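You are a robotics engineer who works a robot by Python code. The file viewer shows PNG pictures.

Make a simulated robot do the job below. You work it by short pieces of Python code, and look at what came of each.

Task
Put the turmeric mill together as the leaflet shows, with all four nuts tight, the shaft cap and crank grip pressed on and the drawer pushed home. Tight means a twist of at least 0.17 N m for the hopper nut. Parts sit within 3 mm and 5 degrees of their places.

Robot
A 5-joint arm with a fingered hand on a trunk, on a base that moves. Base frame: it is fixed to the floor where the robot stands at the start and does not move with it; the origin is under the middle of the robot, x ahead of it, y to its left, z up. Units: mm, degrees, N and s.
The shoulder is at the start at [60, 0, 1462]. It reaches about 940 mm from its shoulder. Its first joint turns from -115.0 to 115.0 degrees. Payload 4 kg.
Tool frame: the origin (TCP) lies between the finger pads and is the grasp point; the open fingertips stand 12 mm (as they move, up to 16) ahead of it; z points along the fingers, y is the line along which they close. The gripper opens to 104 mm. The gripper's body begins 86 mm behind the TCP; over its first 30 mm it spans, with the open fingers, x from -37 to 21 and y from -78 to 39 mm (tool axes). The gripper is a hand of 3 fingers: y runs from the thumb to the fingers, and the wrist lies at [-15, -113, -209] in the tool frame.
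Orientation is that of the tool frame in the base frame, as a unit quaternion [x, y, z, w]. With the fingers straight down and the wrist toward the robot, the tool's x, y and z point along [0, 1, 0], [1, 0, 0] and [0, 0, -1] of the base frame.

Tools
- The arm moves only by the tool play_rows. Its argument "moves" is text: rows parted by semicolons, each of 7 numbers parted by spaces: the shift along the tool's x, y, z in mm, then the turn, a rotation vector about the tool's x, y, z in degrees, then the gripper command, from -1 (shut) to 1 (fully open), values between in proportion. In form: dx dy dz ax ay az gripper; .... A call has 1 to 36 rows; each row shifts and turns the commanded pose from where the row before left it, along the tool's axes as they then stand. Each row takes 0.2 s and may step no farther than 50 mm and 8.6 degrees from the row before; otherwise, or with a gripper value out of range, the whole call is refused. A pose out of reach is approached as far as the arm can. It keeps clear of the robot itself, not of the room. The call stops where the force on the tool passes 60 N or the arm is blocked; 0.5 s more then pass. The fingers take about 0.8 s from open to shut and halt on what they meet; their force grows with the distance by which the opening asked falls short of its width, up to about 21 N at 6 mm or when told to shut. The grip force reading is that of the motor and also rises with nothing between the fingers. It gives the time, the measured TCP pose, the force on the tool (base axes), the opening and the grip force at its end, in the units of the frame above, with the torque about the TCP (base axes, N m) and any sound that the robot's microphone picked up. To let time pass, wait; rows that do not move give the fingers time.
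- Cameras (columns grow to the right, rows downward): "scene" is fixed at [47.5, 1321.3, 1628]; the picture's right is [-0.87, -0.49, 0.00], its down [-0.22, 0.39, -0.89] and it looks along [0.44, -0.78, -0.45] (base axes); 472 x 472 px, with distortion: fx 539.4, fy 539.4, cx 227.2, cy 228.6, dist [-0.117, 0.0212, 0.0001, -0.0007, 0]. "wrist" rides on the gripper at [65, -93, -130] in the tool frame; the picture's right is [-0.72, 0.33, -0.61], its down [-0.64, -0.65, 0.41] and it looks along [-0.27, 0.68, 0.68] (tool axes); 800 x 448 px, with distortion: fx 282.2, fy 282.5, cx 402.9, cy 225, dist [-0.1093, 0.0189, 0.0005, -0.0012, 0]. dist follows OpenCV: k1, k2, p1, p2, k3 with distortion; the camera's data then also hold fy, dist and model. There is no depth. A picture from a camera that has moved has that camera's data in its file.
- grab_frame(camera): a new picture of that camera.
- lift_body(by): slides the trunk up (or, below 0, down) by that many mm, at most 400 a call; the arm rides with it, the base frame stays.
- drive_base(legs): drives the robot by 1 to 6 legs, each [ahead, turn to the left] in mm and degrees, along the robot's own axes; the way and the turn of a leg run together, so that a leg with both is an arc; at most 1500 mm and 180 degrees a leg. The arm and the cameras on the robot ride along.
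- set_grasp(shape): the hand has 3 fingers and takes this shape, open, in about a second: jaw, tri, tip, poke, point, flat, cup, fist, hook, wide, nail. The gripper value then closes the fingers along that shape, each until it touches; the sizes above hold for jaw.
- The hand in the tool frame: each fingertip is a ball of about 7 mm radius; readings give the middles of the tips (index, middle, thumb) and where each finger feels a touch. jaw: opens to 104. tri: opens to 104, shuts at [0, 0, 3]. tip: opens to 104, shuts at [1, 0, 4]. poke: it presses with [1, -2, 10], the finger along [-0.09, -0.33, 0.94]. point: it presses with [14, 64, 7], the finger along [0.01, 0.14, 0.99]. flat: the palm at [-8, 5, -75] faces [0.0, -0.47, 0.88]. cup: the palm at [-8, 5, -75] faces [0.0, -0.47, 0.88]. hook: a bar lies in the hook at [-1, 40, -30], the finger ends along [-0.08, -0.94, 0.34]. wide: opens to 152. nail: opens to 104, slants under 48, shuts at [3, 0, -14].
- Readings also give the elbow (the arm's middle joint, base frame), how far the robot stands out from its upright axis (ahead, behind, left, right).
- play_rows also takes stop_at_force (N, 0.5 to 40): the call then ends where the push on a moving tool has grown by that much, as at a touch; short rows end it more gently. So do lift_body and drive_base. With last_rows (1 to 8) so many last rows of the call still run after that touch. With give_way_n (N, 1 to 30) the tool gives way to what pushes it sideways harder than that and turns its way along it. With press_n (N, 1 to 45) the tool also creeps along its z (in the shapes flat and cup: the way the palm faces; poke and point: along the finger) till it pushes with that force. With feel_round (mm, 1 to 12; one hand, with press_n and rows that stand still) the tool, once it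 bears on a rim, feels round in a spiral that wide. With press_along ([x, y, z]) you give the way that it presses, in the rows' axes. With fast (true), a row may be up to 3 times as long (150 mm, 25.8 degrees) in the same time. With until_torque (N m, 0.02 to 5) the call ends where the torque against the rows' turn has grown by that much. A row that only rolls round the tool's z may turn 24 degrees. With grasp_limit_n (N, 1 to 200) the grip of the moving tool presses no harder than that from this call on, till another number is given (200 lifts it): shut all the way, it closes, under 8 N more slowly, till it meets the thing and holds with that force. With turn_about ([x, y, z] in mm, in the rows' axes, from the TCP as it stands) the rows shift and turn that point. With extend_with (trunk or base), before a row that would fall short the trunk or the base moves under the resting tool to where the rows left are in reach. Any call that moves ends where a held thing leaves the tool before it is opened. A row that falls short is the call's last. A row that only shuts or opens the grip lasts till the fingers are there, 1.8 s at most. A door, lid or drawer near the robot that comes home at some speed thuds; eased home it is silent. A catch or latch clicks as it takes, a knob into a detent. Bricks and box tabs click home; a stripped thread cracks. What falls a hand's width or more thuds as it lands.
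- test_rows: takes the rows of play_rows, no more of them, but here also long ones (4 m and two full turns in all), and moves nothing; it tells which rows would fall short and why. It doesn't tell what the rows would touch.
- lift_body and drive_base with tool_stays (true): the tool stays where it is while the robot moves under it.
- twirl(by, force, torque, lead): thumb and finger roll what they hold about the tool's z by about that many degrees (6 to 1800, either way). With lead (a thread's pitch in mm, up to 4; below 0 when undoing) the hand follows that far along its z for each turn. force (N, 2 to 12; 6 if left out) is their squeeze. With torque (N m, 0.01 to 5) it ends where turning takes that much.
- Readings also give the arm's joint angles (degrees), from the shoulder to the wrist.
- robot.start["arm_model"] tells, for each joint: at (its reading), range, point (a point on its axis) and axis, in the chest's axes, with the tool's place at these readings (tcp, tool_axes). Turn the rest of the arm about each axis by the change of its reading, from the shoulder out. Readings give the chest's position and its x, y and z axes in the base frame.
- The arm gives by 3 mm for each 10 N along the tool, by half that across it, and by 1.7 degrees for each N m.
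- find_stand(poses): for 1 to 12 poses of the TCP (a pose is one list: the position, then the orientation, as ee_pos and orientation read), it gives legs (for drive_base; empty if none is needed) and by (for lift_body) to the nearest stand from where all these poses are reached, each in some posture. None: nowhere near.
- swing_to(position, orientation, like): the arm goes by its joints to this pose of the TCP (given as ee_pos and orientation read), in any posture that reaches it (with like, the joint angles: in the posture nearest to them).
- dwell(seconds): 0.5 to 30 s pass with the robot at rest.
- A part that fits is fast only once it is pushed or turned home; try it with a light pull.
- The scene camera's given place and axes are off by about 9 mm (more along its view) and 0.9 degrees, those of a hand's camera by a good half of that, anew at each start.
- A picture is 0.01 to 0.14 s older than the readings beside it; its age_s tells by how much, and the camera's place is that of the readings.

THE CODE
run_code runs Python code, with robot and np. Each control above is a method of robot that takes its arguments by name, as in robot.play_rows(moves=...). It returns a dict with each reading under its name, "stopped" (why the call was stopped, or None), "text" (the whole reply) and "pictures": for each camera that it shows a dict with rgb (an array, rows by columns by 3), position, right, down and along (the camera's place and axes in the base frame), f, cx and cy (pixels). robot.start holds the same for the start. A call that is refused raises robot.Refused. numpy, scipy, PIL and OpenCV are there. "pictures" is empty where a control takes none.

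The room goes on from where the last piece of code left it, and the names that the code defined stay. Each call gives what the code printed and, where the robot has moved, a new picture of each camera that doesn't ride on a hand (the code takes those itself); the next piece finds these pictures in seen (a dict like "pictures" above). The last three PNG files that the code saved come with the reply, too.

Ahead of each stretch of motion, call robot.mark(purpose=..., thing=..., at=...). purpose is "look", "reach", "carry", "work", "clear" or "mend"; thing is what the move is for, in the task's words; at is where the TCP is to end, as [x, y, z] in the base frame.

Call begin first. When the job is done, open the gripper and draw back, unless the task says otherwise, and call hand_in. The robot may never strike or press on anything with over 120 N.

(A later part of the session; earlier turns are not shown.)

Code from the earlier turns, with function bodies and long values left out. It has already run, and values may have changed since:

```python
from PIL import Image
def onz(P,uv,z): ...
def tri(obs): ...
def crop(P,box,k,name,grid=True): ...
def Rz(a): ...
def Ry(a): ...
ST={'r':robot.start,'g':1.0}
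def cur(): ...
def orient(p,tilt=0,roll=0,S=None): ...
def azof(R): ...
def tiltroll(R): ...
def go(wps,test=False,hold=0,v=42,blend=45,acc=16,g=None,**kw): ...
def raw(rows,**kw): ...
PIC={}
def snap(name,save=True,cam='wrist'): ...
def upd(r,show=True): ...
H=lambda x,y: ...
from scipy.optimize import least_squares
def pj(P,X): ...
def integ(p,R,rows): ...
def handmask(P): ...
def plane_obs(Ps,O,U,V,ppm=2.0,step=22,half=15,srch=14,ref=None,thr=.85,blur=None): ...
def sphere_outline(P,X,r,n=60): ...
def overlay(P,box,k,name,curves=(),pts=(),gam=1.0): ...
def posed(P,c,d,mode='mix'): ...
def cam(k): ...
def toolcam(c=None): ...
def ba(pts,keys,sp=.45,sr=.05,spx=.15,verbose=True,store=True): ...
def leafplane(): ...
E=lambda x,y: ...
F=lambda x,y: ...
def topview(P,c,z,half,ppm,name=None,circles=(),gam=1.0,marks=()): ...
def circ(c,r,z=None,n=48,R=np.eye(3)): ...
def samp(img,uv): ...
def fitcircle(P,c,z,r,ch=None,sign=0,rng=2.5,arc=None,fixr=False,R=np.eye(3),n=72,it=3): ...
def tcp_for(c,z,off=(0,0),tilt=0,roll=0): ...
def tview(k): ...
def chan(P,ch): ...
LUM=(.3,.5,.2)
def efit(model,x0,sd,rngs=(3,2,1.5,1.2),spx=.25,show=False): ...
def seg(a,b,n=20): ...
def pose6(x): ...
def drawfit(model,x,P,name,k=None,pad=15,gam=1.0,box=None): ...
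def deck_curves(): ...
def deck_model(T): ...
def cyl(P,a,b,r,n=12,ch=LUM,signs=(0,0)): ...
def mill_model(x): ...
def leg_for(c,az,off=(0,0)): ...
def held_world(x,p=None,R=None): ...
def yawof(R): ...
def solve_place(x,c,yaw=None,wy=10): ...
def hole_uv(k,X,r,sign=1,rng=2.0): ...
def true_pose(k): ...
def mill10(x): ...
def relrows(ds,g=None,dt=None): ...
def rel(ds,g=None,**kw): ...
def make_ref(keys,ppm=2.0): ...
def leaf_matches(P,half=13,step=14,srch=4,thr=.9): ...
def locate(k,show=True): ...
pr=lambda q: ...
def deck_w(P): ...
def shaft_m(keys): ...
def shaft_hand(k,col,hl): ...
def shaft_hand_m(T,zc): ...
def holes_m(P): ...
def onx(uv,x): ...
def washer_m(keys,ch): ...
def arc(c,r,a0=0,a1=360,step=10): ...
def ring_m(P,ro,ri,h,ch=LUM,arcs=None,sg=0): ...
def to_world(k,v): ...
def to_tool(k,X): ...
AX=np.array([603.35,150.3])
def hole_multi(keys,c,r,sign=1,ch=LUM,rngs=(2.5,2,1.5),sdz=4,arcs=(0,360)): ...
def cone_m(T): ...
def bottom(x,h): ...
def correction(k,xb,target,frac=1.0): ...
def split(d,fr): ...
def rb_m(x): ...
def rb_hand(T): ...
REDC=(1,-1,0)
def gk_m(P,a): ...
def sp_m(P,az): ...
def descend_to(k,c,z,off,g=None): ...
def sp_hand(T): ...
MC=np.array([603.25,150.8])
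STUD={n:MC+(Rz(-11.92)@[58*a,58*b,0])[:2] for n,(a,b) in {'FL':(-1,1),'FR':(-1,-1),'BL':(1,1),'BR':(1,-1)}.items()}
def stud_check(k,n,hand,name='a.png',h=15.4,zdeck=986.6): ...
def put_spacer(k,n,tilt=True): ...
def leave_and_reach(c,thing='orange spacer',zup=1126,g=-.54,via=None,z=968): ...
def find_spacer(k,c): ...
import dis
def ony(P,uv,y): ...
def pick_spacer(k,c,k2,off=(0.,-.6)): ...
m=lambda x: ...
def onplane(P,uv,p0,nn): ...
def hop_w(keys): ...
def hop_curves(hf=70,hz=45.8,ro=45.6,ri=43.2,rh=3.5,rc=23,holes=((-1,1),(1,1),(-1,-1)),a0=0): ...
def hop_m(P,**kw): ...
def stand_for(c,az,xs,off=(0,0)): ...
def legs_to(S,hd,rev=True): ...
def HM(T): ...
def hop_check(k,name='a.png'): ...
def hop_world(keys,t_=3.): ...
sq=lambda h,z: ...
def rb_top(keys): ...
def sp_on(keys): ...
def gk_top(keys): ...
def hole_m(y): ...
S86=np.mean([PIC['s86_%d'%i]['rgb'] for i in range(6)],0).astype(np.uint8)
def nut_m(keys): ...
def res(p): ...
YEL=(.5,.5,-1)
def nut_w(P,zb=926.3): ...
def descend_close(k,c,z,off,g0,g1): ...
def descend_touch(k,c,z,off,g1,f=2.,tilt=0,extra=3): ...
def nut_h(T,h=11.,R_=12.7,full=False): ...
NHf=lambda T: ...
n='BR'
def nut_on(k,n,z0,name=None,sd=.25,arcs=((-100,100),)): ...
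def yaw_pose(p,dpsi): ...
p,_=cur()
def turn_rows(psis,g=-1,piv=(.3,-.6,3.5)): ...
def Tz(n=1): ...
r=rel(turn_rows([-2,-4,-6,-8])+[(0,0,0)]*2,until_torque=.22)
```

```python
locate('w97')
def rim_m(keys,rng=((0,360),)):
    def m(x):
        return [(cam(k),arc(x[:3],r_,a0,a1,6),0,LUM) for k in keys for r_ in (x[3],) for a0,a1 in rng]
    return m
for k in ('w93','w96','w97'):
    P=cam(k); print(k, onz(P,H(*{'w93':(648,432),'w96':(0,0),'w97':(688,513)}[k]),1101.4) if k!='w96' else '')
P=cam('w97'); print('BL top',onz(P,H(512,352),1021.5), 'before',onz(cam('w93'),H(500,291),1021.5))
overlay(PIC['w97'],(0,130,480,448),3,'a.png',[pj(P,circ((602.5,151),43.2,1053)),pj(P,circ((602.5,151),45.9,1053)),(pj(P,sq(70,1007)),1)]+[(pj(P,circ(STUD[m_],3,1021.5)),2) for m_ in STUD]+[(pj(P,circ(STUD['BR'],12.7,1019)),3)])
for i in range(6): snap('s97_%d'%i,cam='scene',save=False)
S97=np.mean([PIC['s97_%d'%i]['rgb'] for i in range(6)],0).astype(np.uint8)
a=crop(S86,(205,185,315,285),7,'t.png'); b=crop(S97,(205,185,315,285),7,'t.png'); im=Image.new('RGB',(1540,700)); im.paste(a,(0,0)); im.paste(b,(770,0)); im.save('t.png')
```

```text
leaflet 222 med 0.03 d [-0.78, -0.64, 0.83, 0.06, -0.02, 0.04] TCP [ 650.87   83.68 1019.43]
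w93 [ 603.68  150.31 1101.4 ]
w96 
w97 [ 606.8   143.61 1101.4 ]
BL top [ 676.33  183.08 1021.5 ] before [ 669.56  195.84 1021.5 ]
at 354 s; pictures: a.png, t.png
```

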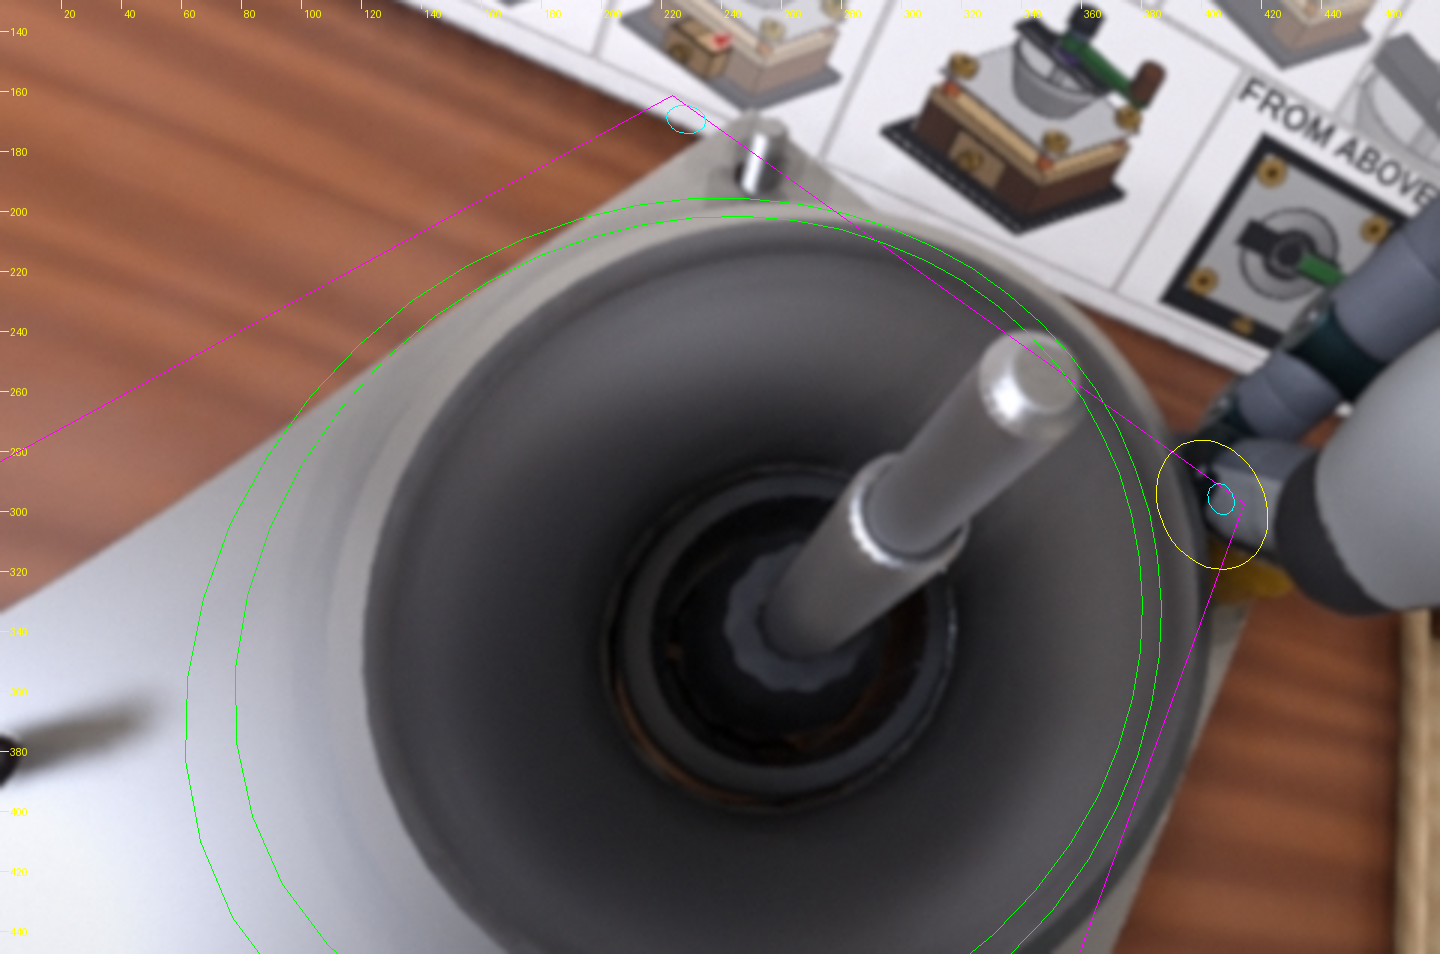

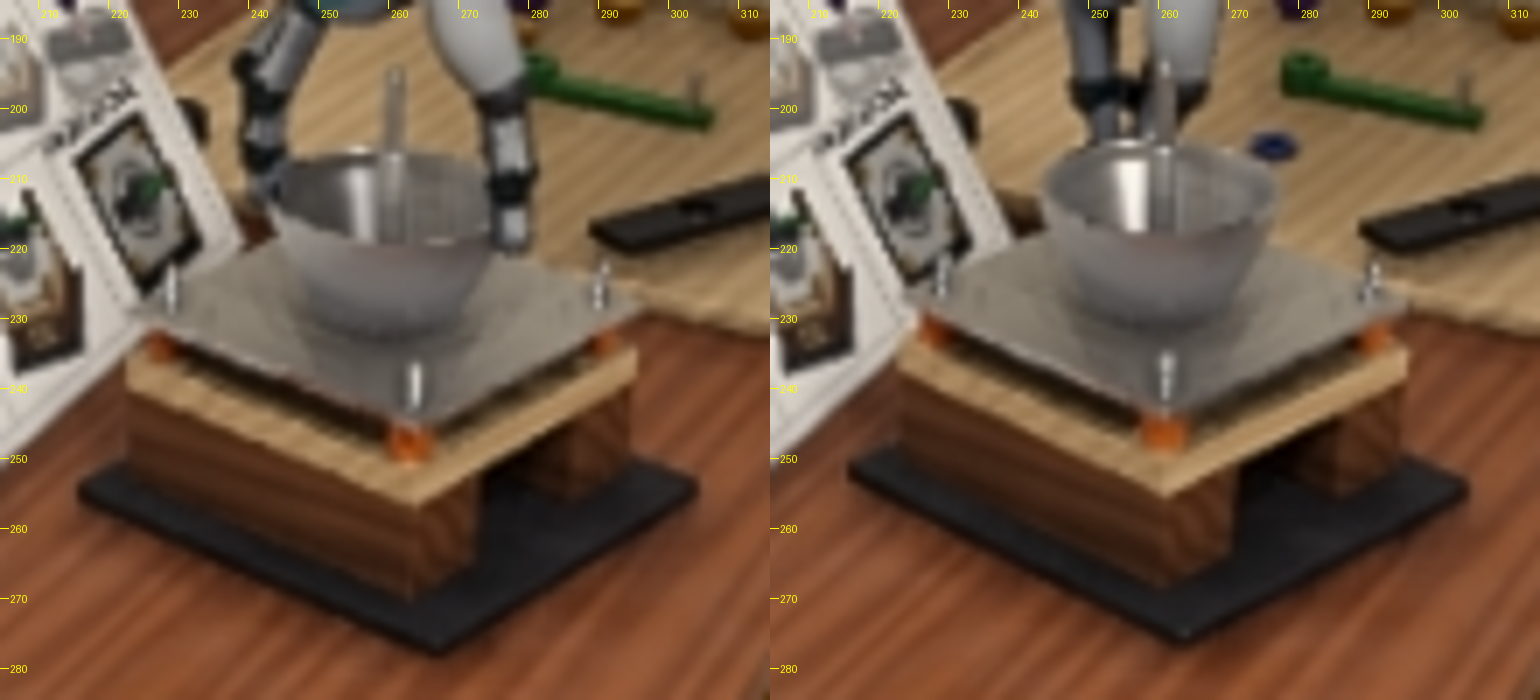

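```python
def hopA(k):
    P=cam(k)
    def m(x):
        c=np.array([x[0],x[1],0]); R=Rz(x[2]); L=lambda X:np.array(X)@R.T+c
        return [(P,L(seg([-55,70,1007],[62,70,1007],30)),0,REDC),(P,L(seg([70,62,1007],[70,30,1007],10)),0,LUM),(P,L(seg([-30,-70,1007],[40,-70,1007],20)),0,REDC),(P,L(arc([0,0,x[3]],x[4],-110,200,6)),1,LUM)]
    return m
xa=efit(hopA('w93'),[602.5,151,-12,1053,43.2],[3,3,2,1,.5],rngs=(4,3,2,1.5),show=True)
xb_=efit(hopA('w97'),[606,144,-17,xa[3],xa[4]],[4,4,3,.3,.2],rngs=(6,4,3,2,1.5),show=True)
drawfit(hopA('w97'),xb_,PIC['w97'],'a.png',box=(0,130,480,448)); drawfit(hopA('w93'),xa,PIC['w93'],'b.png',box=(0,130,480,448))
```

```text
fit [602.27, 151.0, -11.81, 1053.82, 43.08] sd [0.09, 0.03, 0.06, 0.26, 0.12] med 0.21 n 88/112
fit [606.15, 143.8, -15.53, 1053.77, 43.08] sd [0.06, 0.03, 0.05, 0.2, 0.08] med 0.20 n 81/112
at 354 s; pictures: a.png, b.png
```

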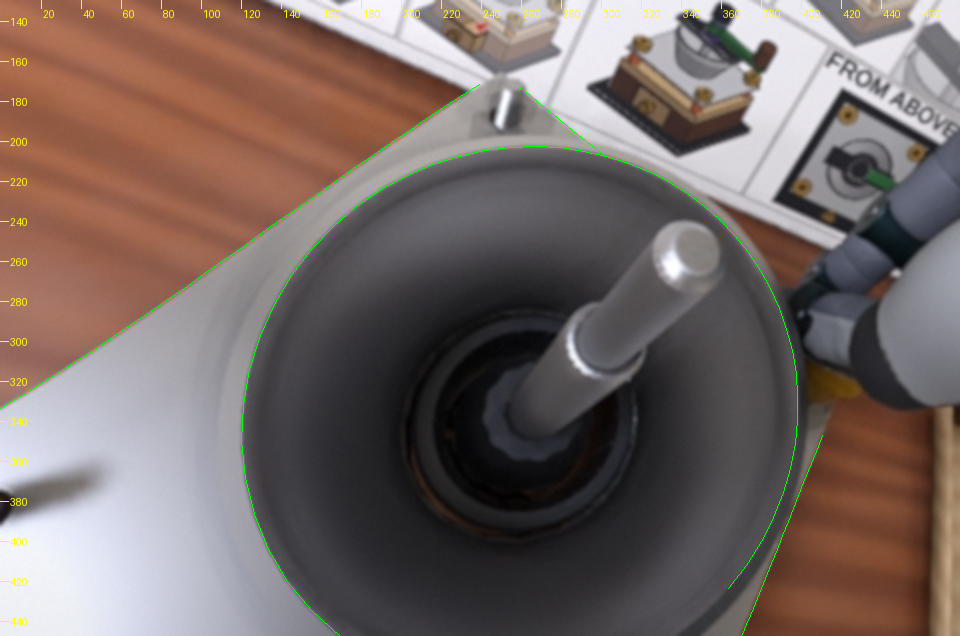

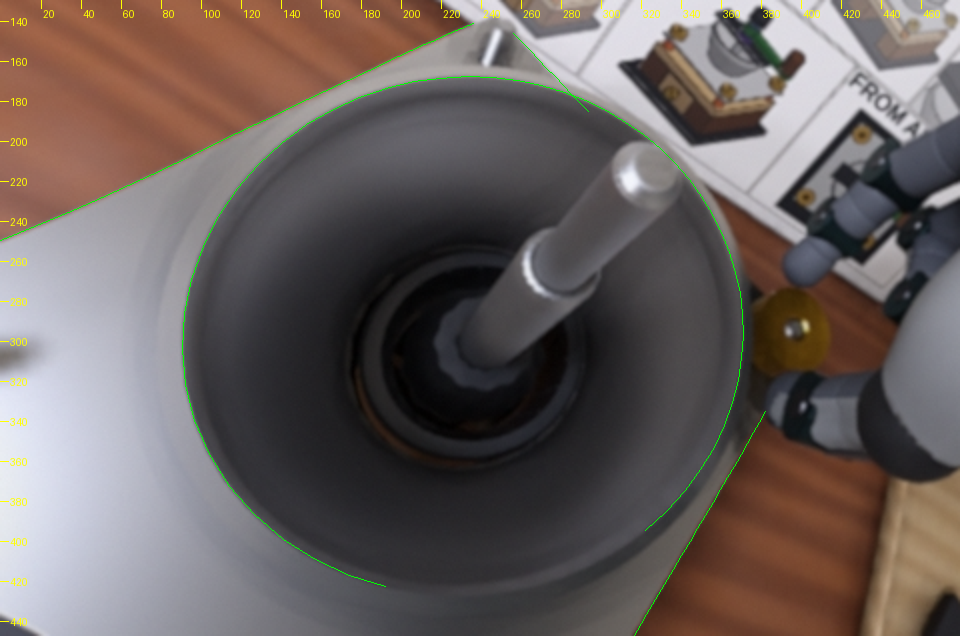

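```python
MILL={'c':np.array(xa[:2]),'yaw':xa[2]}
def move_mill(x):
    global MC,AX,MYAW
    d=x[2]-MILL['yaw']; R=Rz(d)[:2,:2]; f=lambda q:np.array(x[:2])+R@(np.array(q)[:2]-MILL['c'])
    for m_ in STUD: STUD[m_]=f(STUD[m_])
    MC=f(MC); AX=f(AX); MYAW=MYAW+d; MILL.update(c=np.array(x[:2]),yaw=x[2]); print(MC,MYAW,STUD)
MYAW=-11.92; move_mill(xb_)
robot.mark(purpose='mend',thing='nut',at=[*STUD['BR'],1019.3])
r=rel([(1,2.5,.3,0,0,-1),(.5,2.5,.3,0,0,-.2),(0,0,0,0,0,-.2)],grasp_limit_n=12); print(r['fingertips'])
snap('w98'); locate('w98')
x=efit(hopA('w98'),xb_,[4,4,3,.3,.2],rngs=(4,3,2,1.5),show=True)
```

```text
[607.12 143.54] -15.649276821420624 {'FL': array([566.91, 215.03]), 'FR': array([535.62, 103.33]), 'BL': array([678.61, 183.74]), 'BR': array([647.32,  72.04])}
t 355.6 p [ 650.6   85.2 1020.3] az/tilt/roll -4.4 0.7 9.7 F [0.7, -2.8, 0.2] T [0.07, 0.06, 0.07] w 39.6 gf 0.0 | stopped: None
    joints allow a turn about the tool's z of: [0.0, 0.0]
[[-0.3, 28.7, 4.4], [-9.1, -3.7, -48.1], [-0.8, -29.4, 3.4]]
leaflet 221 med 0.04 d [-0.16, 0.42, -0.17, 0.01, 0.0, 0.01] TCP [ 650.04   85.18 1019.46]
fit [606.21, 143.82, -15.63, 1053.7, 43.05] sd [0.06, 0.03, 0.05, 0.2, 0.08] med 0.12 n 79/112
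at 356 s; pictures: scene, w98.png
```

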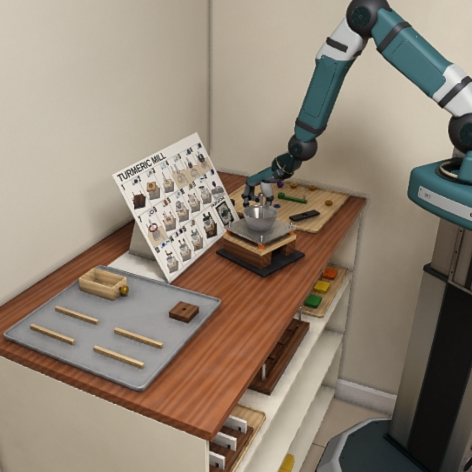

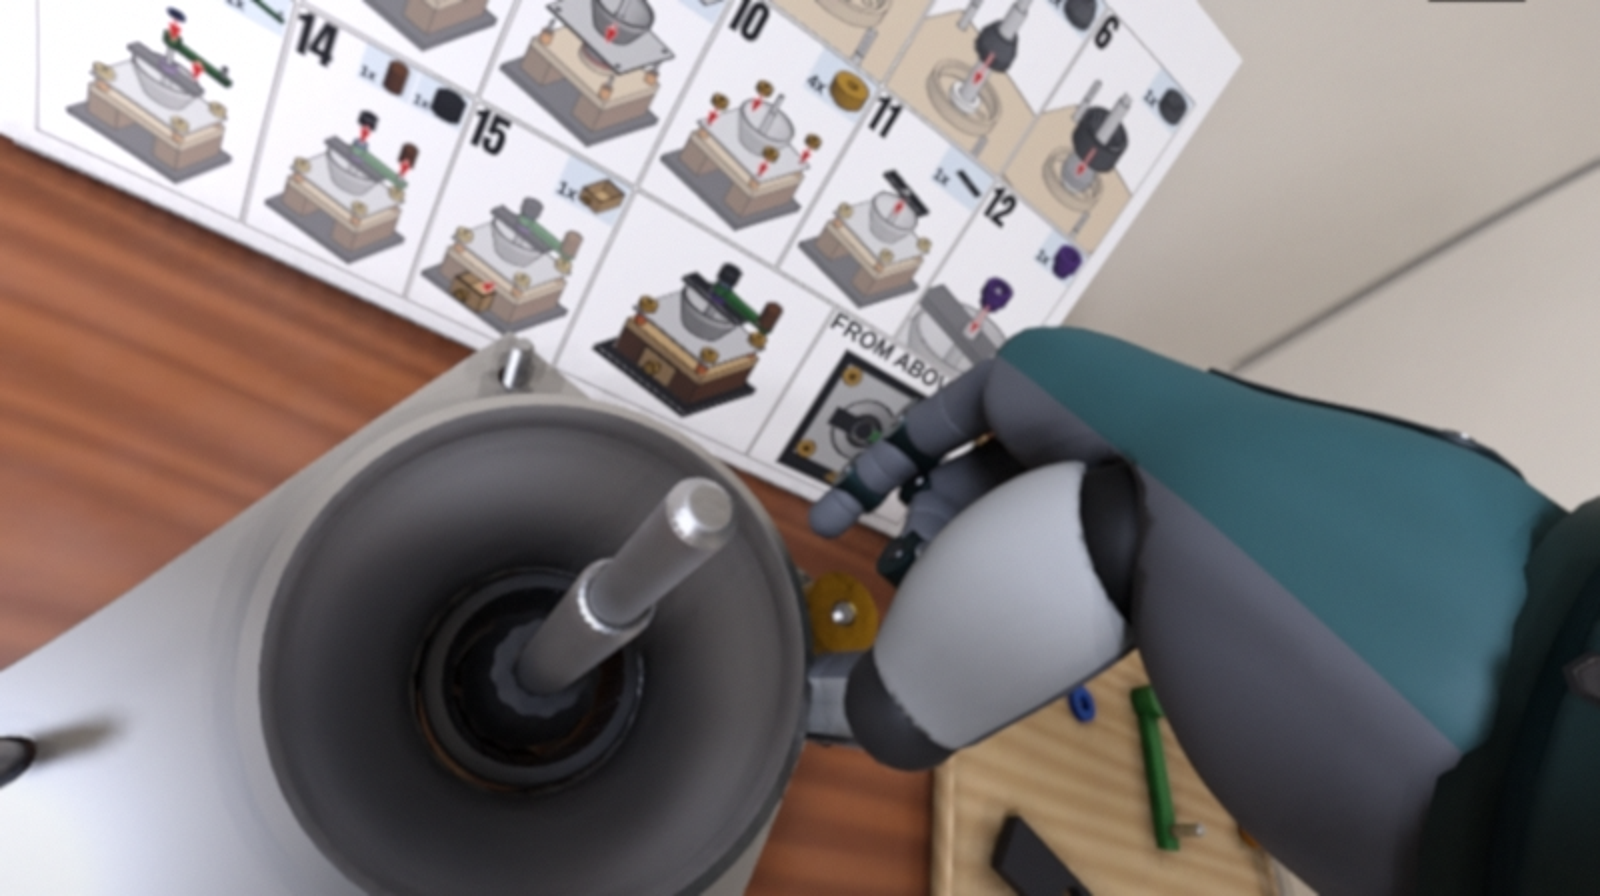

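```python
move_mill(x)
p,R=true_pose('w98'); t0,r0=tiltroll(R); t=tcp_for(STUD['BR'],1019.0,(0,-.7)); d=t-p; print(d,t0,r0)
r=rel([(d[0]*.5,d[1]*.5,0,-t0*.2,-r0*.2,-.2),(d[0]*.4,d[1]*.4,0,-t0*.4,-r0*.4,-.2),(d[0]*.1,d[1]*.1,d[2],-t0*.4,-r0*.4,-.38),(0,0,0,0,0,-.38)])
snap('w99',save=False); locate('w99'); x=nut_on('w99',n,1018.8,'b.png',sd=.5); print(to_tool('w99',np.array([*STUD[n],1018.8])),r['fingertips'])
```

```text
[607.18 143.55] -15.743101427714814 {'FL': array([567.09, 215.11]), 'FR': array([535.62, 103.46]), 'BL': array([678.74, 183.64]), 'BR': array([647.27,  71.99])}
[ -2.07 -13.26  -0.46] 0.7678005986742809 9.725409693718627
t 356.9 p [ 648.6   73.2 1019.6] az/tilt/roll -5.2 -0.1 -0.1 F [0.9, 0.8, -0.7] T [0.02, -0.02, 0.01] w 30.7 gf 0.1 | stopped: None
    joints allow a turn about the tool's z of: [0.0, 0.0]
leaflet 196 med 0.04 d [0.05, -0.15, 0.17, 0.07, 0.04, -0.07] TCP [ 647.99   72.7  1018.89]
fit [646.5, 71.02, 1019.27, 12.4] sd [0.35, 0.35, 0.58, 0.13] med 0.25 n 25/26
[-0.65 -0.77 -0.09] [[0.4, 22.3, 4.7], [-9.1, -3.7, -48.1], [0.0, -22.5, 3.3]]
at 357 s; pictures: scene, b.png
```

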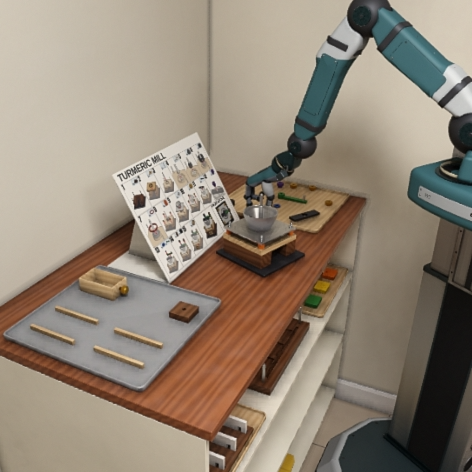

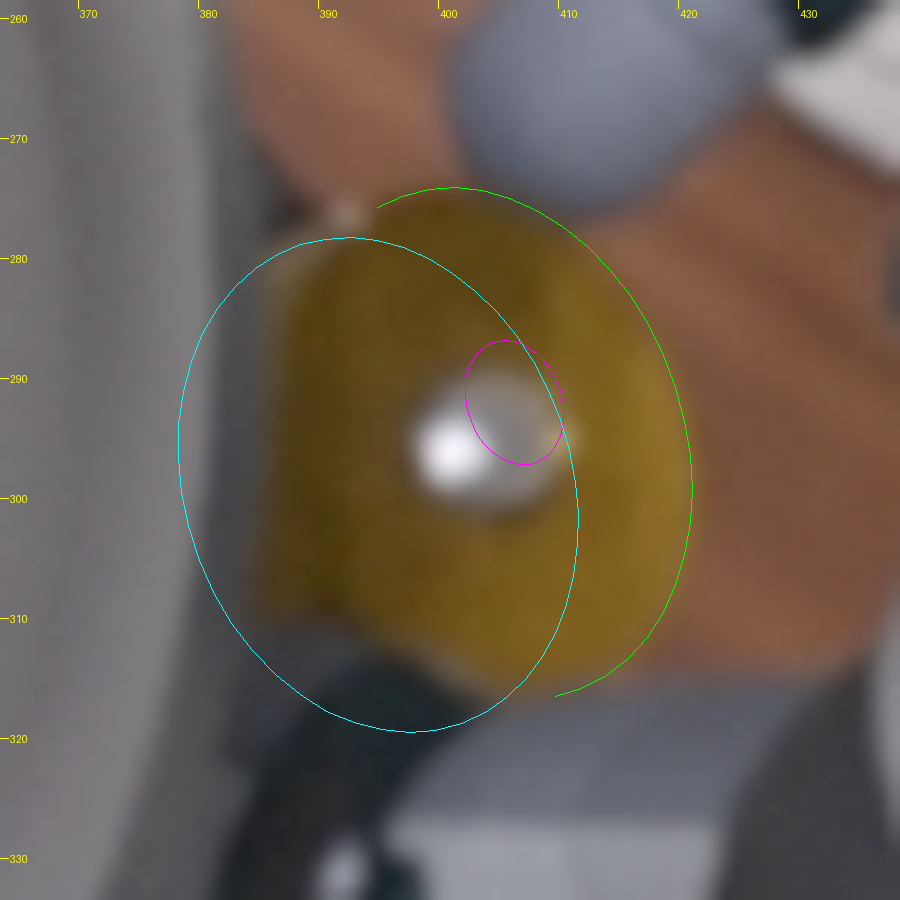

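```python
STUD['BR']=np.array([646.5,71.2])
p,R=true_pose('w99'); t=tcp_for(STUD['BR'],1019.0,(0.1,-.7)); d=t-p; print(d)
robot.mark(purpose='work',thing='nut',at=list(t))
r=rel([(d[0],d[1],0),(0,0,0)])
r=upd(robot.twirl(by=150,force=12,torque=0.18,lead=0.1)); print(r['text'])
snap('w100',save=False); locate('w100'); x=nut_on('w100',n,1018.8,'b.png',sd=.5)
```

```text
[-0.8  -1.67  0.11]
t 357.4 p [ 647.8   69.6 1018.1] az/tilt/roll -5.6 -0.2 -0.2 F [0.5, 0.5, -0.2] T [-0.02, -0.04, 0.01] w 31.6 gf 0.1 | stopped: None
    joints allow a turn about the tool's z of: [0.0, 0.0]
t 370.4 p [ 647.4   70.9 1018.9] az/tilt/roll -5.6 -0.2 -0.2 F [-0.5, 0.2, -0.2] T [-0.01, 0.0, 0.0] w 17.7 gf 11.8 | stopped: the wrist has no room to roll
    mean force: [-0.03, -0.46, 0.23]
    touch: [[1.1, 11.4, 3.5], -, [0.2, -13.2, 3.0]]
    fingers rolled: 46.0
    strokes: 2
    stopped: the wrist has no room to roll
time_s: 370.4
ee_pos: [647.4, 70.9, 1018.9]
orientation: [0.74, 0.673, -0.002, -0.001]
wrist_force: [-0.5, 0.2, -0.2]
mean force: [-0.03, -0.46, 0.23]
torque: [-0.01, 0.0, 0.0]
width: 17.7
grasp_force: 11.8
shape: tip
fingertips: [[-0.2, 16.3, 4.2], [-8.8, -2.6, -59.1], [-0.1, -18.3, 3.3]]
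touch: [[1.1, 11.4, 3.5], -, [0.2, -13.2, 3.0]]
joint angles: [68.0, 45.4, 0.0, 117.1, 0.0, -19.3, -0.1]
elbow: [389.2, 83.4, 1555.5]
trunk travel left (down, up): [-856.0, 134.0]
robot x, y, heading: [95.7, 49.7, 62.6]
stands out: [307.0, 286.0, 326.0, 527.0]
chest position: [97.5, 52.8, 1343.0]
chest axes: [[0.4623, 0.8867, 0.0], [-0.8867, 0.4623, 0.0001], [0.0001, -0.0001, 1.0]]
fingers rolled: 46.0
strokes: 2
stopped: the wrist has no room to roll
leaflet 197 med 0.04 d [-0.73, -0.29, 0.21, 0.02, 0.03, -0.01] TCP [ 646.56   70.5  1018.39]
fit [646.14, 70.7, 1018.66, 12.52] sd [0.36, 0.34, 0.6, 0.18] med 0.22 n 22/26
at 370 s; pictures: scene, b.png
```

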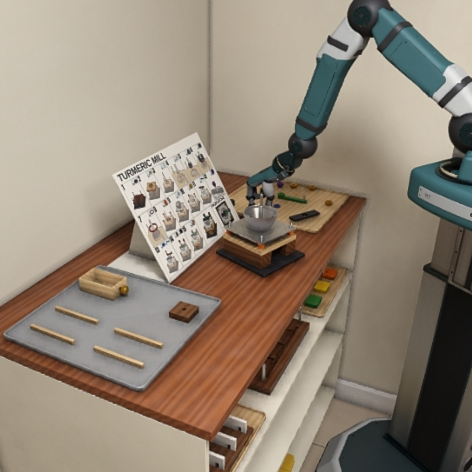

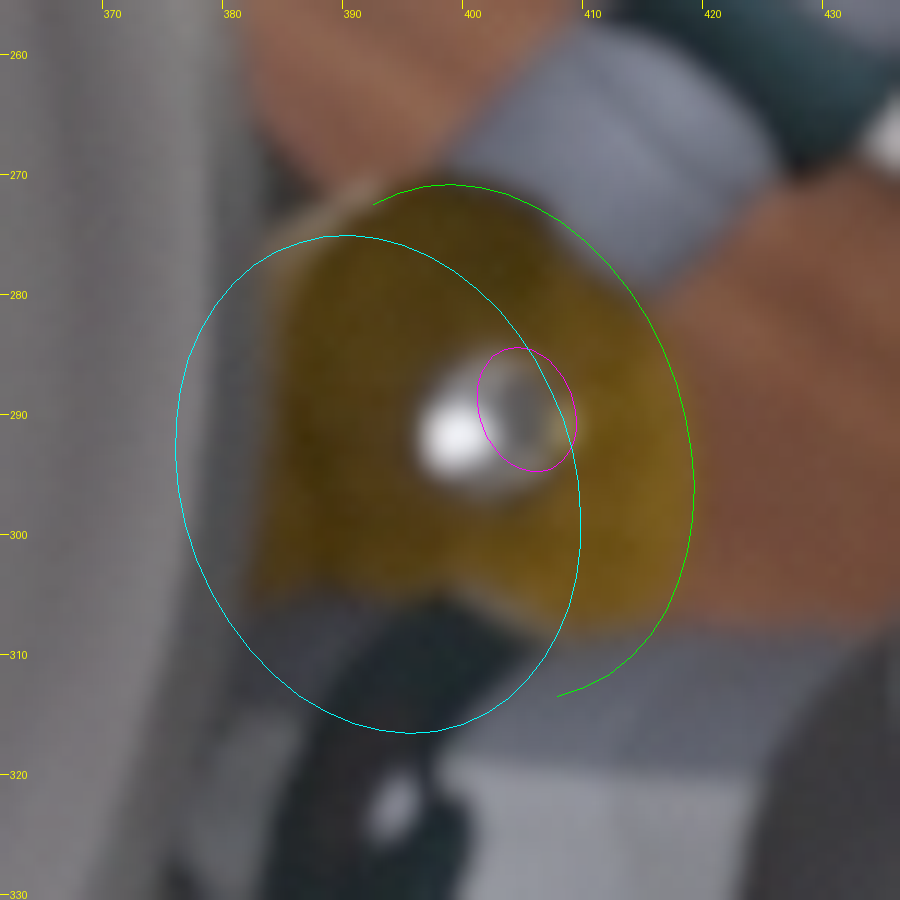

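```python
ST['g']=-1
r=rel(turn_rows([-2.5,-5])+[(0,0,0)]*2,until_torque=.22); print(r['fingertips'])
```

```text
t 371.3 p [ 647.9   71.2 1018.8] az/tilt/roll -5.8 0.2 5.8 F [-1.0, 0.6, -0.5] T [-0.01, 0.02, 0.03] w 17.7 gf 12.1 | stopped: None
    mean force: [-1.21, 0.08, -0.07]
    touch: [[0.0, 11.0, 4.7], -, [-1.2, -13.9, 2.2]]
    joints allow a turn about the tool's z of: [0.0, 0.0]
[[0.1, 15.7, 4.0], [-8.8, -2.6, -59.1], [-1.5, -17.5, 3.4]]
at 371 s; pictures: scene
```

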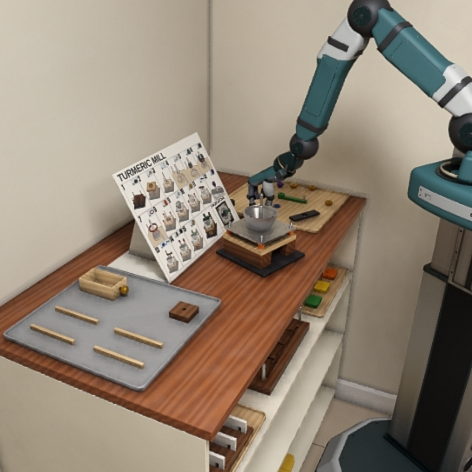

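```python
r=rel(turn_rows([-7.5,-10,-13])+[(0,0,0)]*2,until_torque=.22); print(r['fingertips'])
snap('w101',save=False); crop(PIC['w101'],(350,220,480,370),7,'a.png')
```

```text
t 373.3 p [ 647.6   70.6 1019. ] az/tilt/roll -6.5 1.0 15.1 F [-0.4, 0.4, -0.6] T [0.0, -0.02, 0.15] w 18.1 gf 11.7 | stopped: None
    mean force: [-0.27, 0.9, 0.08]
    touch: [[-0.6, 10.9, 4.4], -, [-0.8, -12.2, 2.5]]
    joints allow a turn about the tool's z of: [0.0, 0.0]
[[0.1, 15.7, 4.0], [-8.8, -2.6, -59.1], [-1.5, -17.5, 3.4]]
at 373 s; pictures: scene, a.png
```

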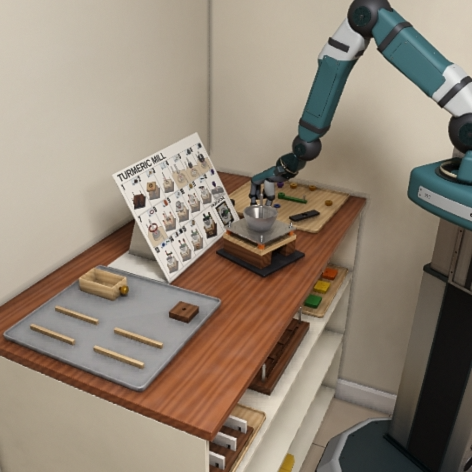

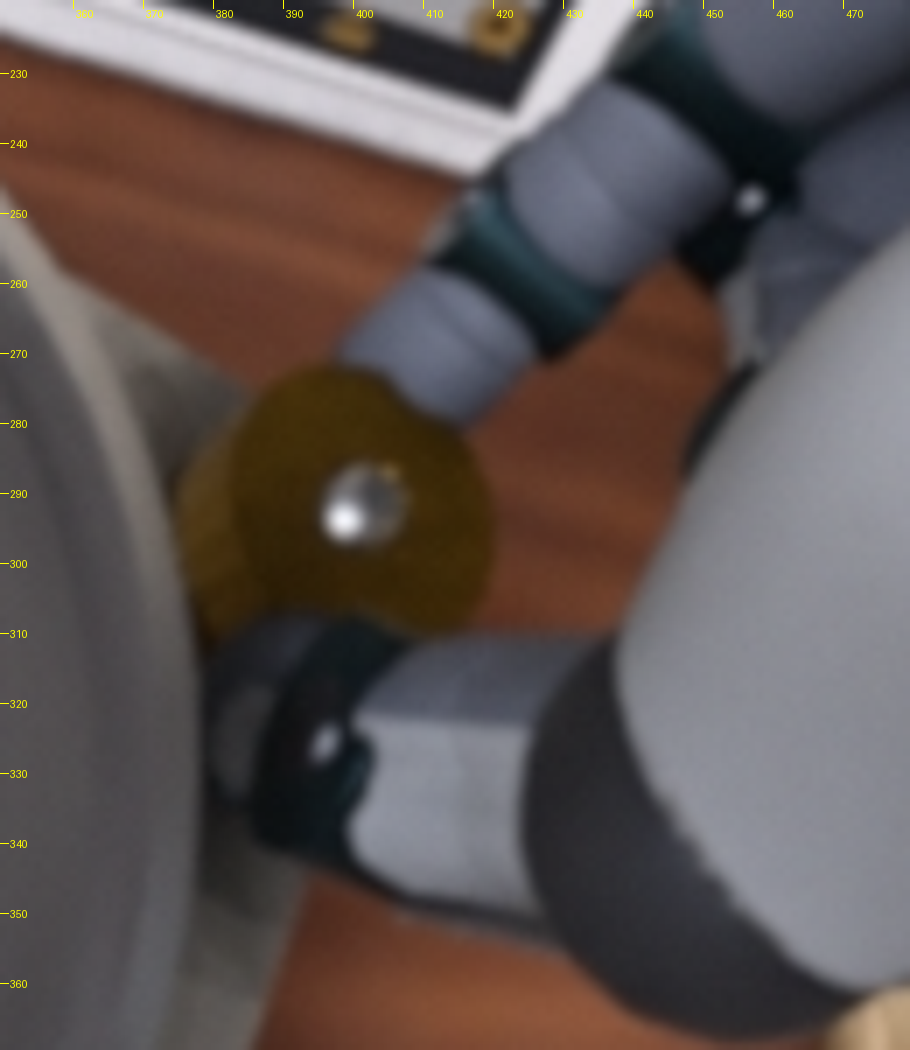

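```python
r=rel(turn_rows([-15.5,-18])+[(0,0,0)]*2,until_torque=.12); print(r['fingertips'])
print(Tz(1))
```

```text
t 374.1 p [ 647.8   71.2 1018.8] az/tilt/roll -6.6 1.9 21.2 F [-0.5, -0.3, -0.5] T [-0.05, 0.0, 0.17] w 18.4 gf 11.9 | stopped: None
    mean force: [-0.68, -0.19, -0.01]
    touch: [[-2.1, 10.6, 4.3], -, [-0.1, -12.7, 3.5]]
    joints allow a turn about the tool's z of: [0.0, 0.0]
[[0.1, 15.7, 4.0], [-8.8, -2.6, -59.1], [-1.5, -17.5, 3.4]]
[[-0.01  0.    0.14]]
at 375 s; pictures: scene
```

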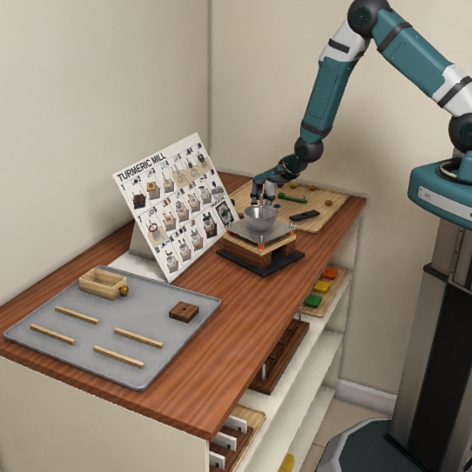

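```python
r=rel([(0,0,0)]*2,grasp_limit_n=15.5,stop_at_force=4); print(r['fingertips'])
if not r['stopped'] and np.hypot(*r['wrist_force'][:2])<3:
    r=rel(turn_rows([-20,-22])+[(0,0,0)]*2,until_torque=.12,stop_at_force=5); print(r['fingertips'])
    print(Tz(1))
```

```text
t 375.2 p [ 647.8   71.3 1018.7] az/tilt/roll -6.8 1.9 20.9 F [-1.6, -0.7, 0.5] T [-0.02, -0.07, 0.22] w 18.4 gf 15.0 | stopped: None
    mean force: [-0.7, -0.87, -0.32]
    touch: [[-0.5, 11.1, 4.2], -, [-0.3, -13.3, 2.6]]
    joints allow a turn about the tool's z of: [0.0, 0.0]
[[0.1, 15.7, 4.0], [-8.8, -2.6, -59.1], [-1.5, -17.5, 3.4]]
t 376.2 p [ 646.    71.  1018.2] az/tilt/roll -7.0 2.9 26.0 F [1.1, -1.1, -0.1] T [0.02, -0.04, 0.25] w 18.4 gf 15.4 | stopped: None
    mean force: [1.98, -1.07, -0.01]
    touch: [[-0.5, 12.1, 3.6], -, [0.4, -12.3, 2.4]]
    joints allow a turn about the tool's z of: [0.0, 0.0]
[[0.1, 15.7, 4.0], [-8.8, -2.6, -59.1], [-1.1, -18.1, 2.1]]
[[-0.02 -0.03  0.19]]
at 377 s; pictures: scene
```

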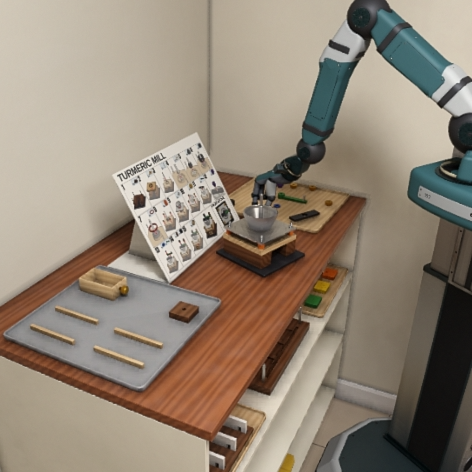

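```python
print(Tz(2))
robot.mark(purpose='clear',thing='nut',at=[*STUD['BR'],1060])
r=rel([(0,0,0,0,0,-.35),(0,0,1,0,0,-.35)])
snap('w102',save=False); locate('w102')
x=efit(hopA('w102'),[*MILL['c'],MILL['yaw'],1053.7,43.05],[4,4,3,.3,.2],rngs=(4,3,2,1.5),show=True)
c3=np.array([652.7,-379.5,938.3])
for d in (30,36,40): print(d,yaw_pose(c3,d))
print(azof(orient(c3,0,0)))
```

```text
[[-0.06 -0.05  0.26]
 [-0.04 -0.07  0.2 ]]
t 379.8 p [ 646.8   69.7 1018.3] az/tilt/roll -7.2 2.7 26.0 F [0.2, -0.6, -0.7] T [-0.02, 0.03, -0.01] w 34.3 gf 0.1 | stopped: None
    joints allow a turn about the tool's z of: [0.0, 0.0]
leaflet 217 med 0.04 d [-0.11, 0.06, 1.03, 0.09, -0.0, -0.02] TCP [ 647.07   70.48 1019.03]
fit [606.5, 143.97, -15.83, 1053.78, 43.05] sd [0.04, 0.02, 0.06, 0.2, 0.09] med 0.13 n 78/112
30 (array([  6.02, -36.14]), np.float64(-23.72856064393711))
36 (array([  9.33, -44.01]), np.float64(-30.16927975147772))
40 (array([ 12.28, -49.55]), np.float64(-35.219818913791634))
-43.784476364930306
at 380 s; pictures: scene
```

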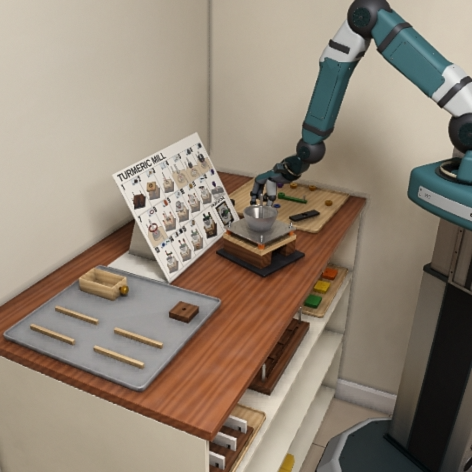

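```python
move_mill(x); STUD['BR']=np.array([646.8,71.1])
v,lean=yaw_pose(c3,34); print(v,lean)
p,R=cur(); t0,r0=tiltroll(R)
robot.mark(purpose='reach',thing='nut',at=[652.7,-378,938])
W=[(p[0],p[1]-4,1050,t0,r0,-.35),(p[0],p[1]-60,1065,1,12,-.35),(650,-270,1025,4,-28,-.32),(651,-368,992,v[0],v[1],-.3),(652,-372,972,v[0],v[1],-.3)]
go(W,v=44,acc=12,blend=22,test=True)
r=go(W,v=44,acc=12,blend=22,hold=1)
snap('w103'); locate('w103')
```

```text
[607.47 143.7 ] -15.945754659513158 {'FL': array([567.64, 215.4 ]), 'FR': array([535.77, 103.87]), 'BL': array([679.17, 183.53]), 'BR': array([646.53,  71.21])}
[  8.1  -41.34] -27.895272029839116
16 rows: every row is in reach
fingertips at the last pose, as now bent (base frame): [[674.0, -378.0, 970.0], [649.0, -357.0, 1020.0], [626.0, -369.0, 970.0]]
t 383.5 p [ 651.1 -371.6  972.1] az/tilt/roll -41.4 8.5 -40.8 F [0.3, 0.5, 0.4] T [0.02, 0.01, 0.0] w 36.0 gf 0.0 | stopped: None
    joints allow a turn about the tool's z of: [0.0, 0.0]
leaflet not seen
at 384 s; pictures: scene, w103.png
```

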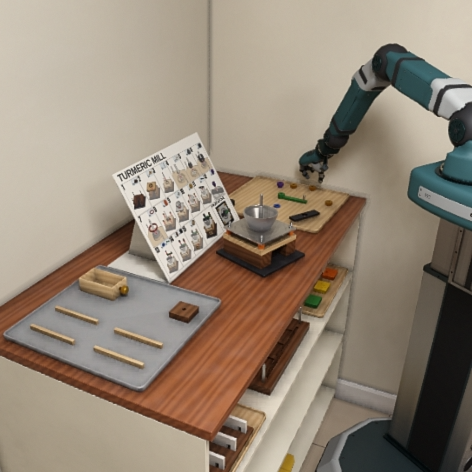

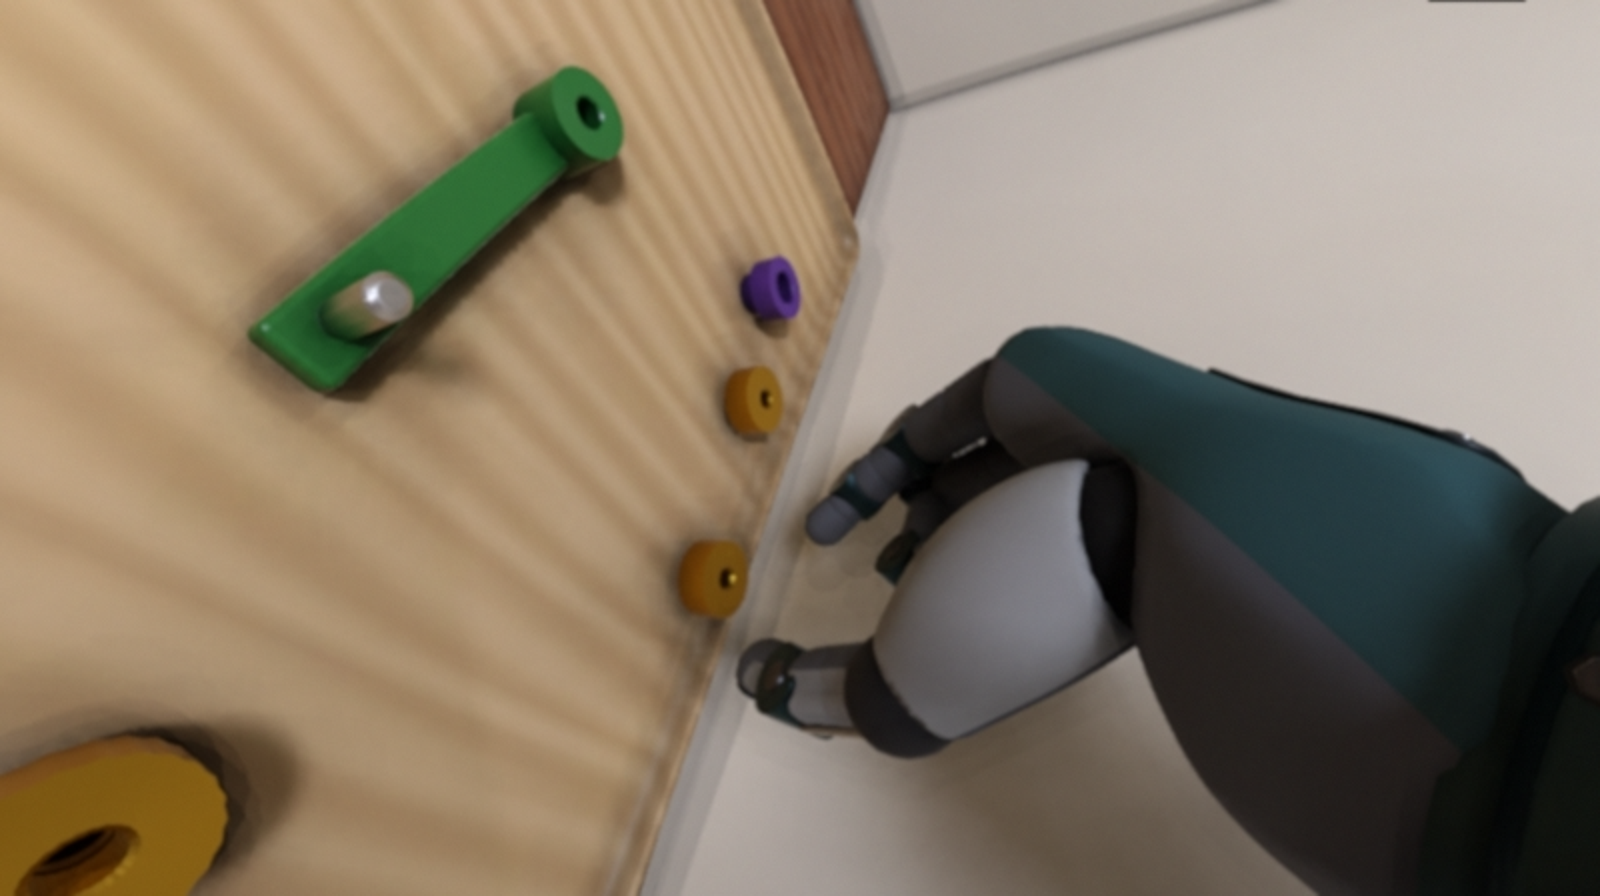

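```python
Pw=cam('w103')
for nm,a,b in [('n3',(729,579),(946,875)),('purple',(784,287),(837,580)),('hub',(592,113),(608,729))]: print(nm,tri([(Pw,H(*a)),(cam('w87'),H(*b))]))
print('n2',onz(Pw,H(767,399),938.3),'n3',onz(Pw,H(729,579),938.3),'n4',onz(Pw,H(75,868),938.3),'pin',onz(Pw,H(387,298),950))
for z in (931,934,937): print(z,[onz(Pw,H(*uv),z)[:2].round(1) for uv in [(857,245),(790,452),(753,555),(722,645),(640,890)]])
def nut_w2(P,zb=926.3,zt=938.3):
    def m(x):
        c=np.array([x[0],x[1],zt+x[3]]); a=np.degrees(np.arctan2(c[1]-P['position'][1],c[0]-P['position'][0]))
        return [(P,arc(c,x[2],a-85,a+85,10),-1,YEL),(P,arc([c[0],c[1],zb+x[4]],x[2],a+95,a+265,10),-1,YEL)]
    return m
x=efit(nut_w2(Pw),[652.7,-377,12.7,0,0],[3,3,.3,.2,2],rngs=(4,3,2,1.5),show=True); N3=x
overlay(PIC['w103'],(320,230,420,340),9,'a.png',[pj(Pw,X) for _,X,_,_ in nut_w2(Pw)(x)]+[(pj(Pw,np.array([[x_,y_,926.3] for x_ in (600,650,700)])),i+1) for i,y_ in enumerate((-384,-388,-392))],gam=.8)
```

```text
n3 (array([ 654.06, -376.54,  940.26]), [0.3, 0.3])
purple (array([ 763.43, -341.24,  943.11]), [0.5, 0.5])
hub (array([ 719.74, -252.68,  942.62]), [0.0, 0.0])
n2 [ 722.25 -362.02  938.3 ] n3 [ 655.16 -378.51  938.3 ] n4 [ 556.95 -275.9   938.3 ] pin [ 638.56 -253.21  950.  ]
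931 [array([ 878.1, -389.8]), array([ 724.9, -396.1]), array([ 674.4, -395.9]), array([ 639. , -396.5]), array([ 564.7, -398.5])]
934 [array([ 870.8, -386.1]), array([ 721.5, -392.2]), array([ 672.2, -392. ]), array([ 637.7, -392.5]), array([ 565.2, -394.5])]
937 [array([ 863.5, -382.3]), array([ 718. , -388.3]), array([ 669.9, -388.1]), array([ 636.3, -388.6]), array([ 565.7, -390.5])]
fit [654.54, -377.29, 12.23, -0.04, 2.31] sd [0.16, 0.29, 0.1, 0.2, 0.35] med 0.24 n 36/36
at 384 s; pictures: a.png
```

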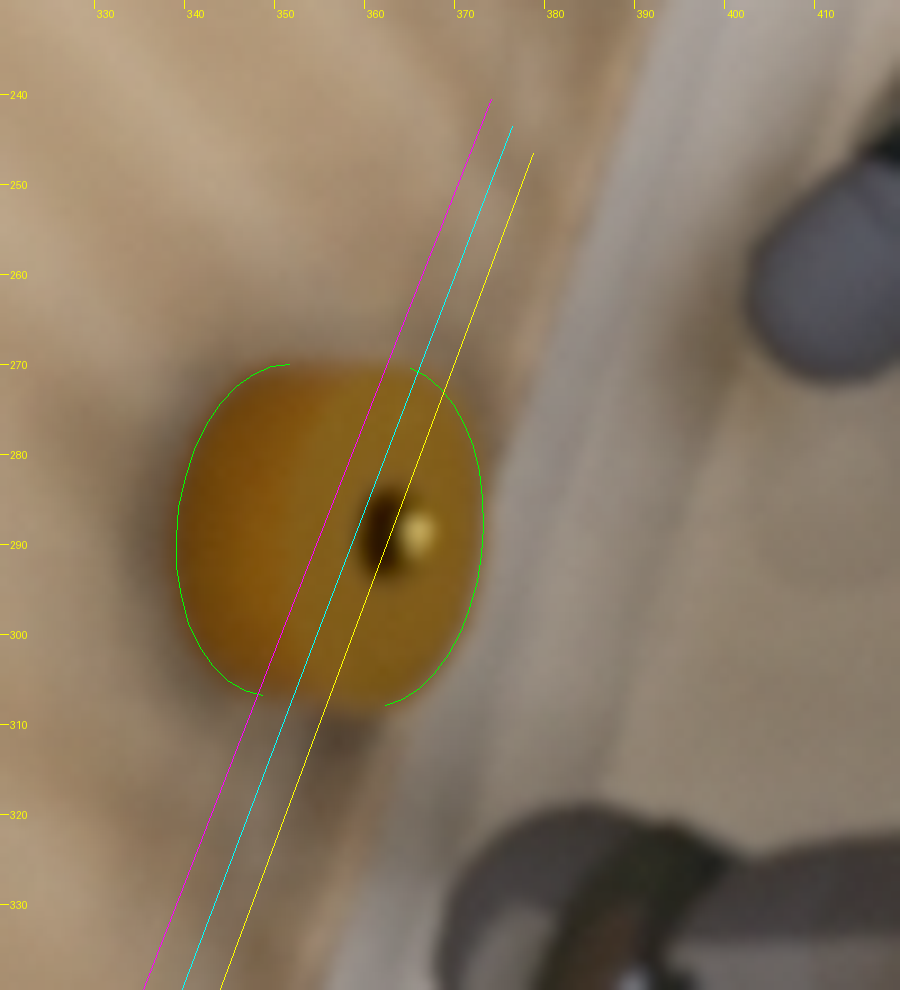

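```python
PIV=np.array([.2,-.6,3.5])
def pinch_pose(c,dpsi,piv=None):
    piv=PIV if piv is None else np.array(piv,float); c=np.array(c,float); p=c.copy()
    for _ in range(3):
        v,_l=yaw_pose(p,dpsi) if dpsi else (np.zeros(2),0); p=c-orient(p,*v)@piv
    return np.array([*p,*v])
def delta_to(k,pose):
    p,R=true_pose(k); return np.array(pose)-np.array([*p,*tiltroll(R)])
def touch_rows(d,g1,extra=3,step=5):
    n=max(3,int(np.ceil((-d[2]-2)/step))); g0=ST['g']; rows=[]
    for i in range(n):
        l=(.4,.4,.2)[i] if i<3 else 0; g=g0+(g1-g0)*min(1,(i+1)/3)
        rows.append((d[0]*l,d[1]*l,(d[2]+2)/n,d[3]*l,d[4]*l,g))
    return rows+[(0,0,-1,0,0,g1)]*(2+extra)
P_=pinch_pose([654.5,-376.3,935.3],38); d=delta_to('w103',P_); print(P_,d)
r=rel(touch_rows(d,-.37,extra=2),stop_at_force=1.8); print(r['fingertips'])
snap('w104')
```

```text
[ 655.26 -374.65  938.36   10.71  -46.73] [  3.96  -3.42 -33.74   2.24  -5.96]
t 385.9 p [ 654.9 -375.3  938.4] az/tilt/roll -40.9 10.3 -47.0 F [0.1, 0.4, -1.1] T [0.0, 0.0, 0.0] w 31.8 gf 0.0 | stopped: None
    joints allow a turn about the tool's z of: [0.0, 0.0]
[[-0.6, 23.1, 3.7], [-8.5, -4.0, -46.8], [-0.2, -24.0, 2.9]]
at 386 s; pictures: scene, w104.png
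```

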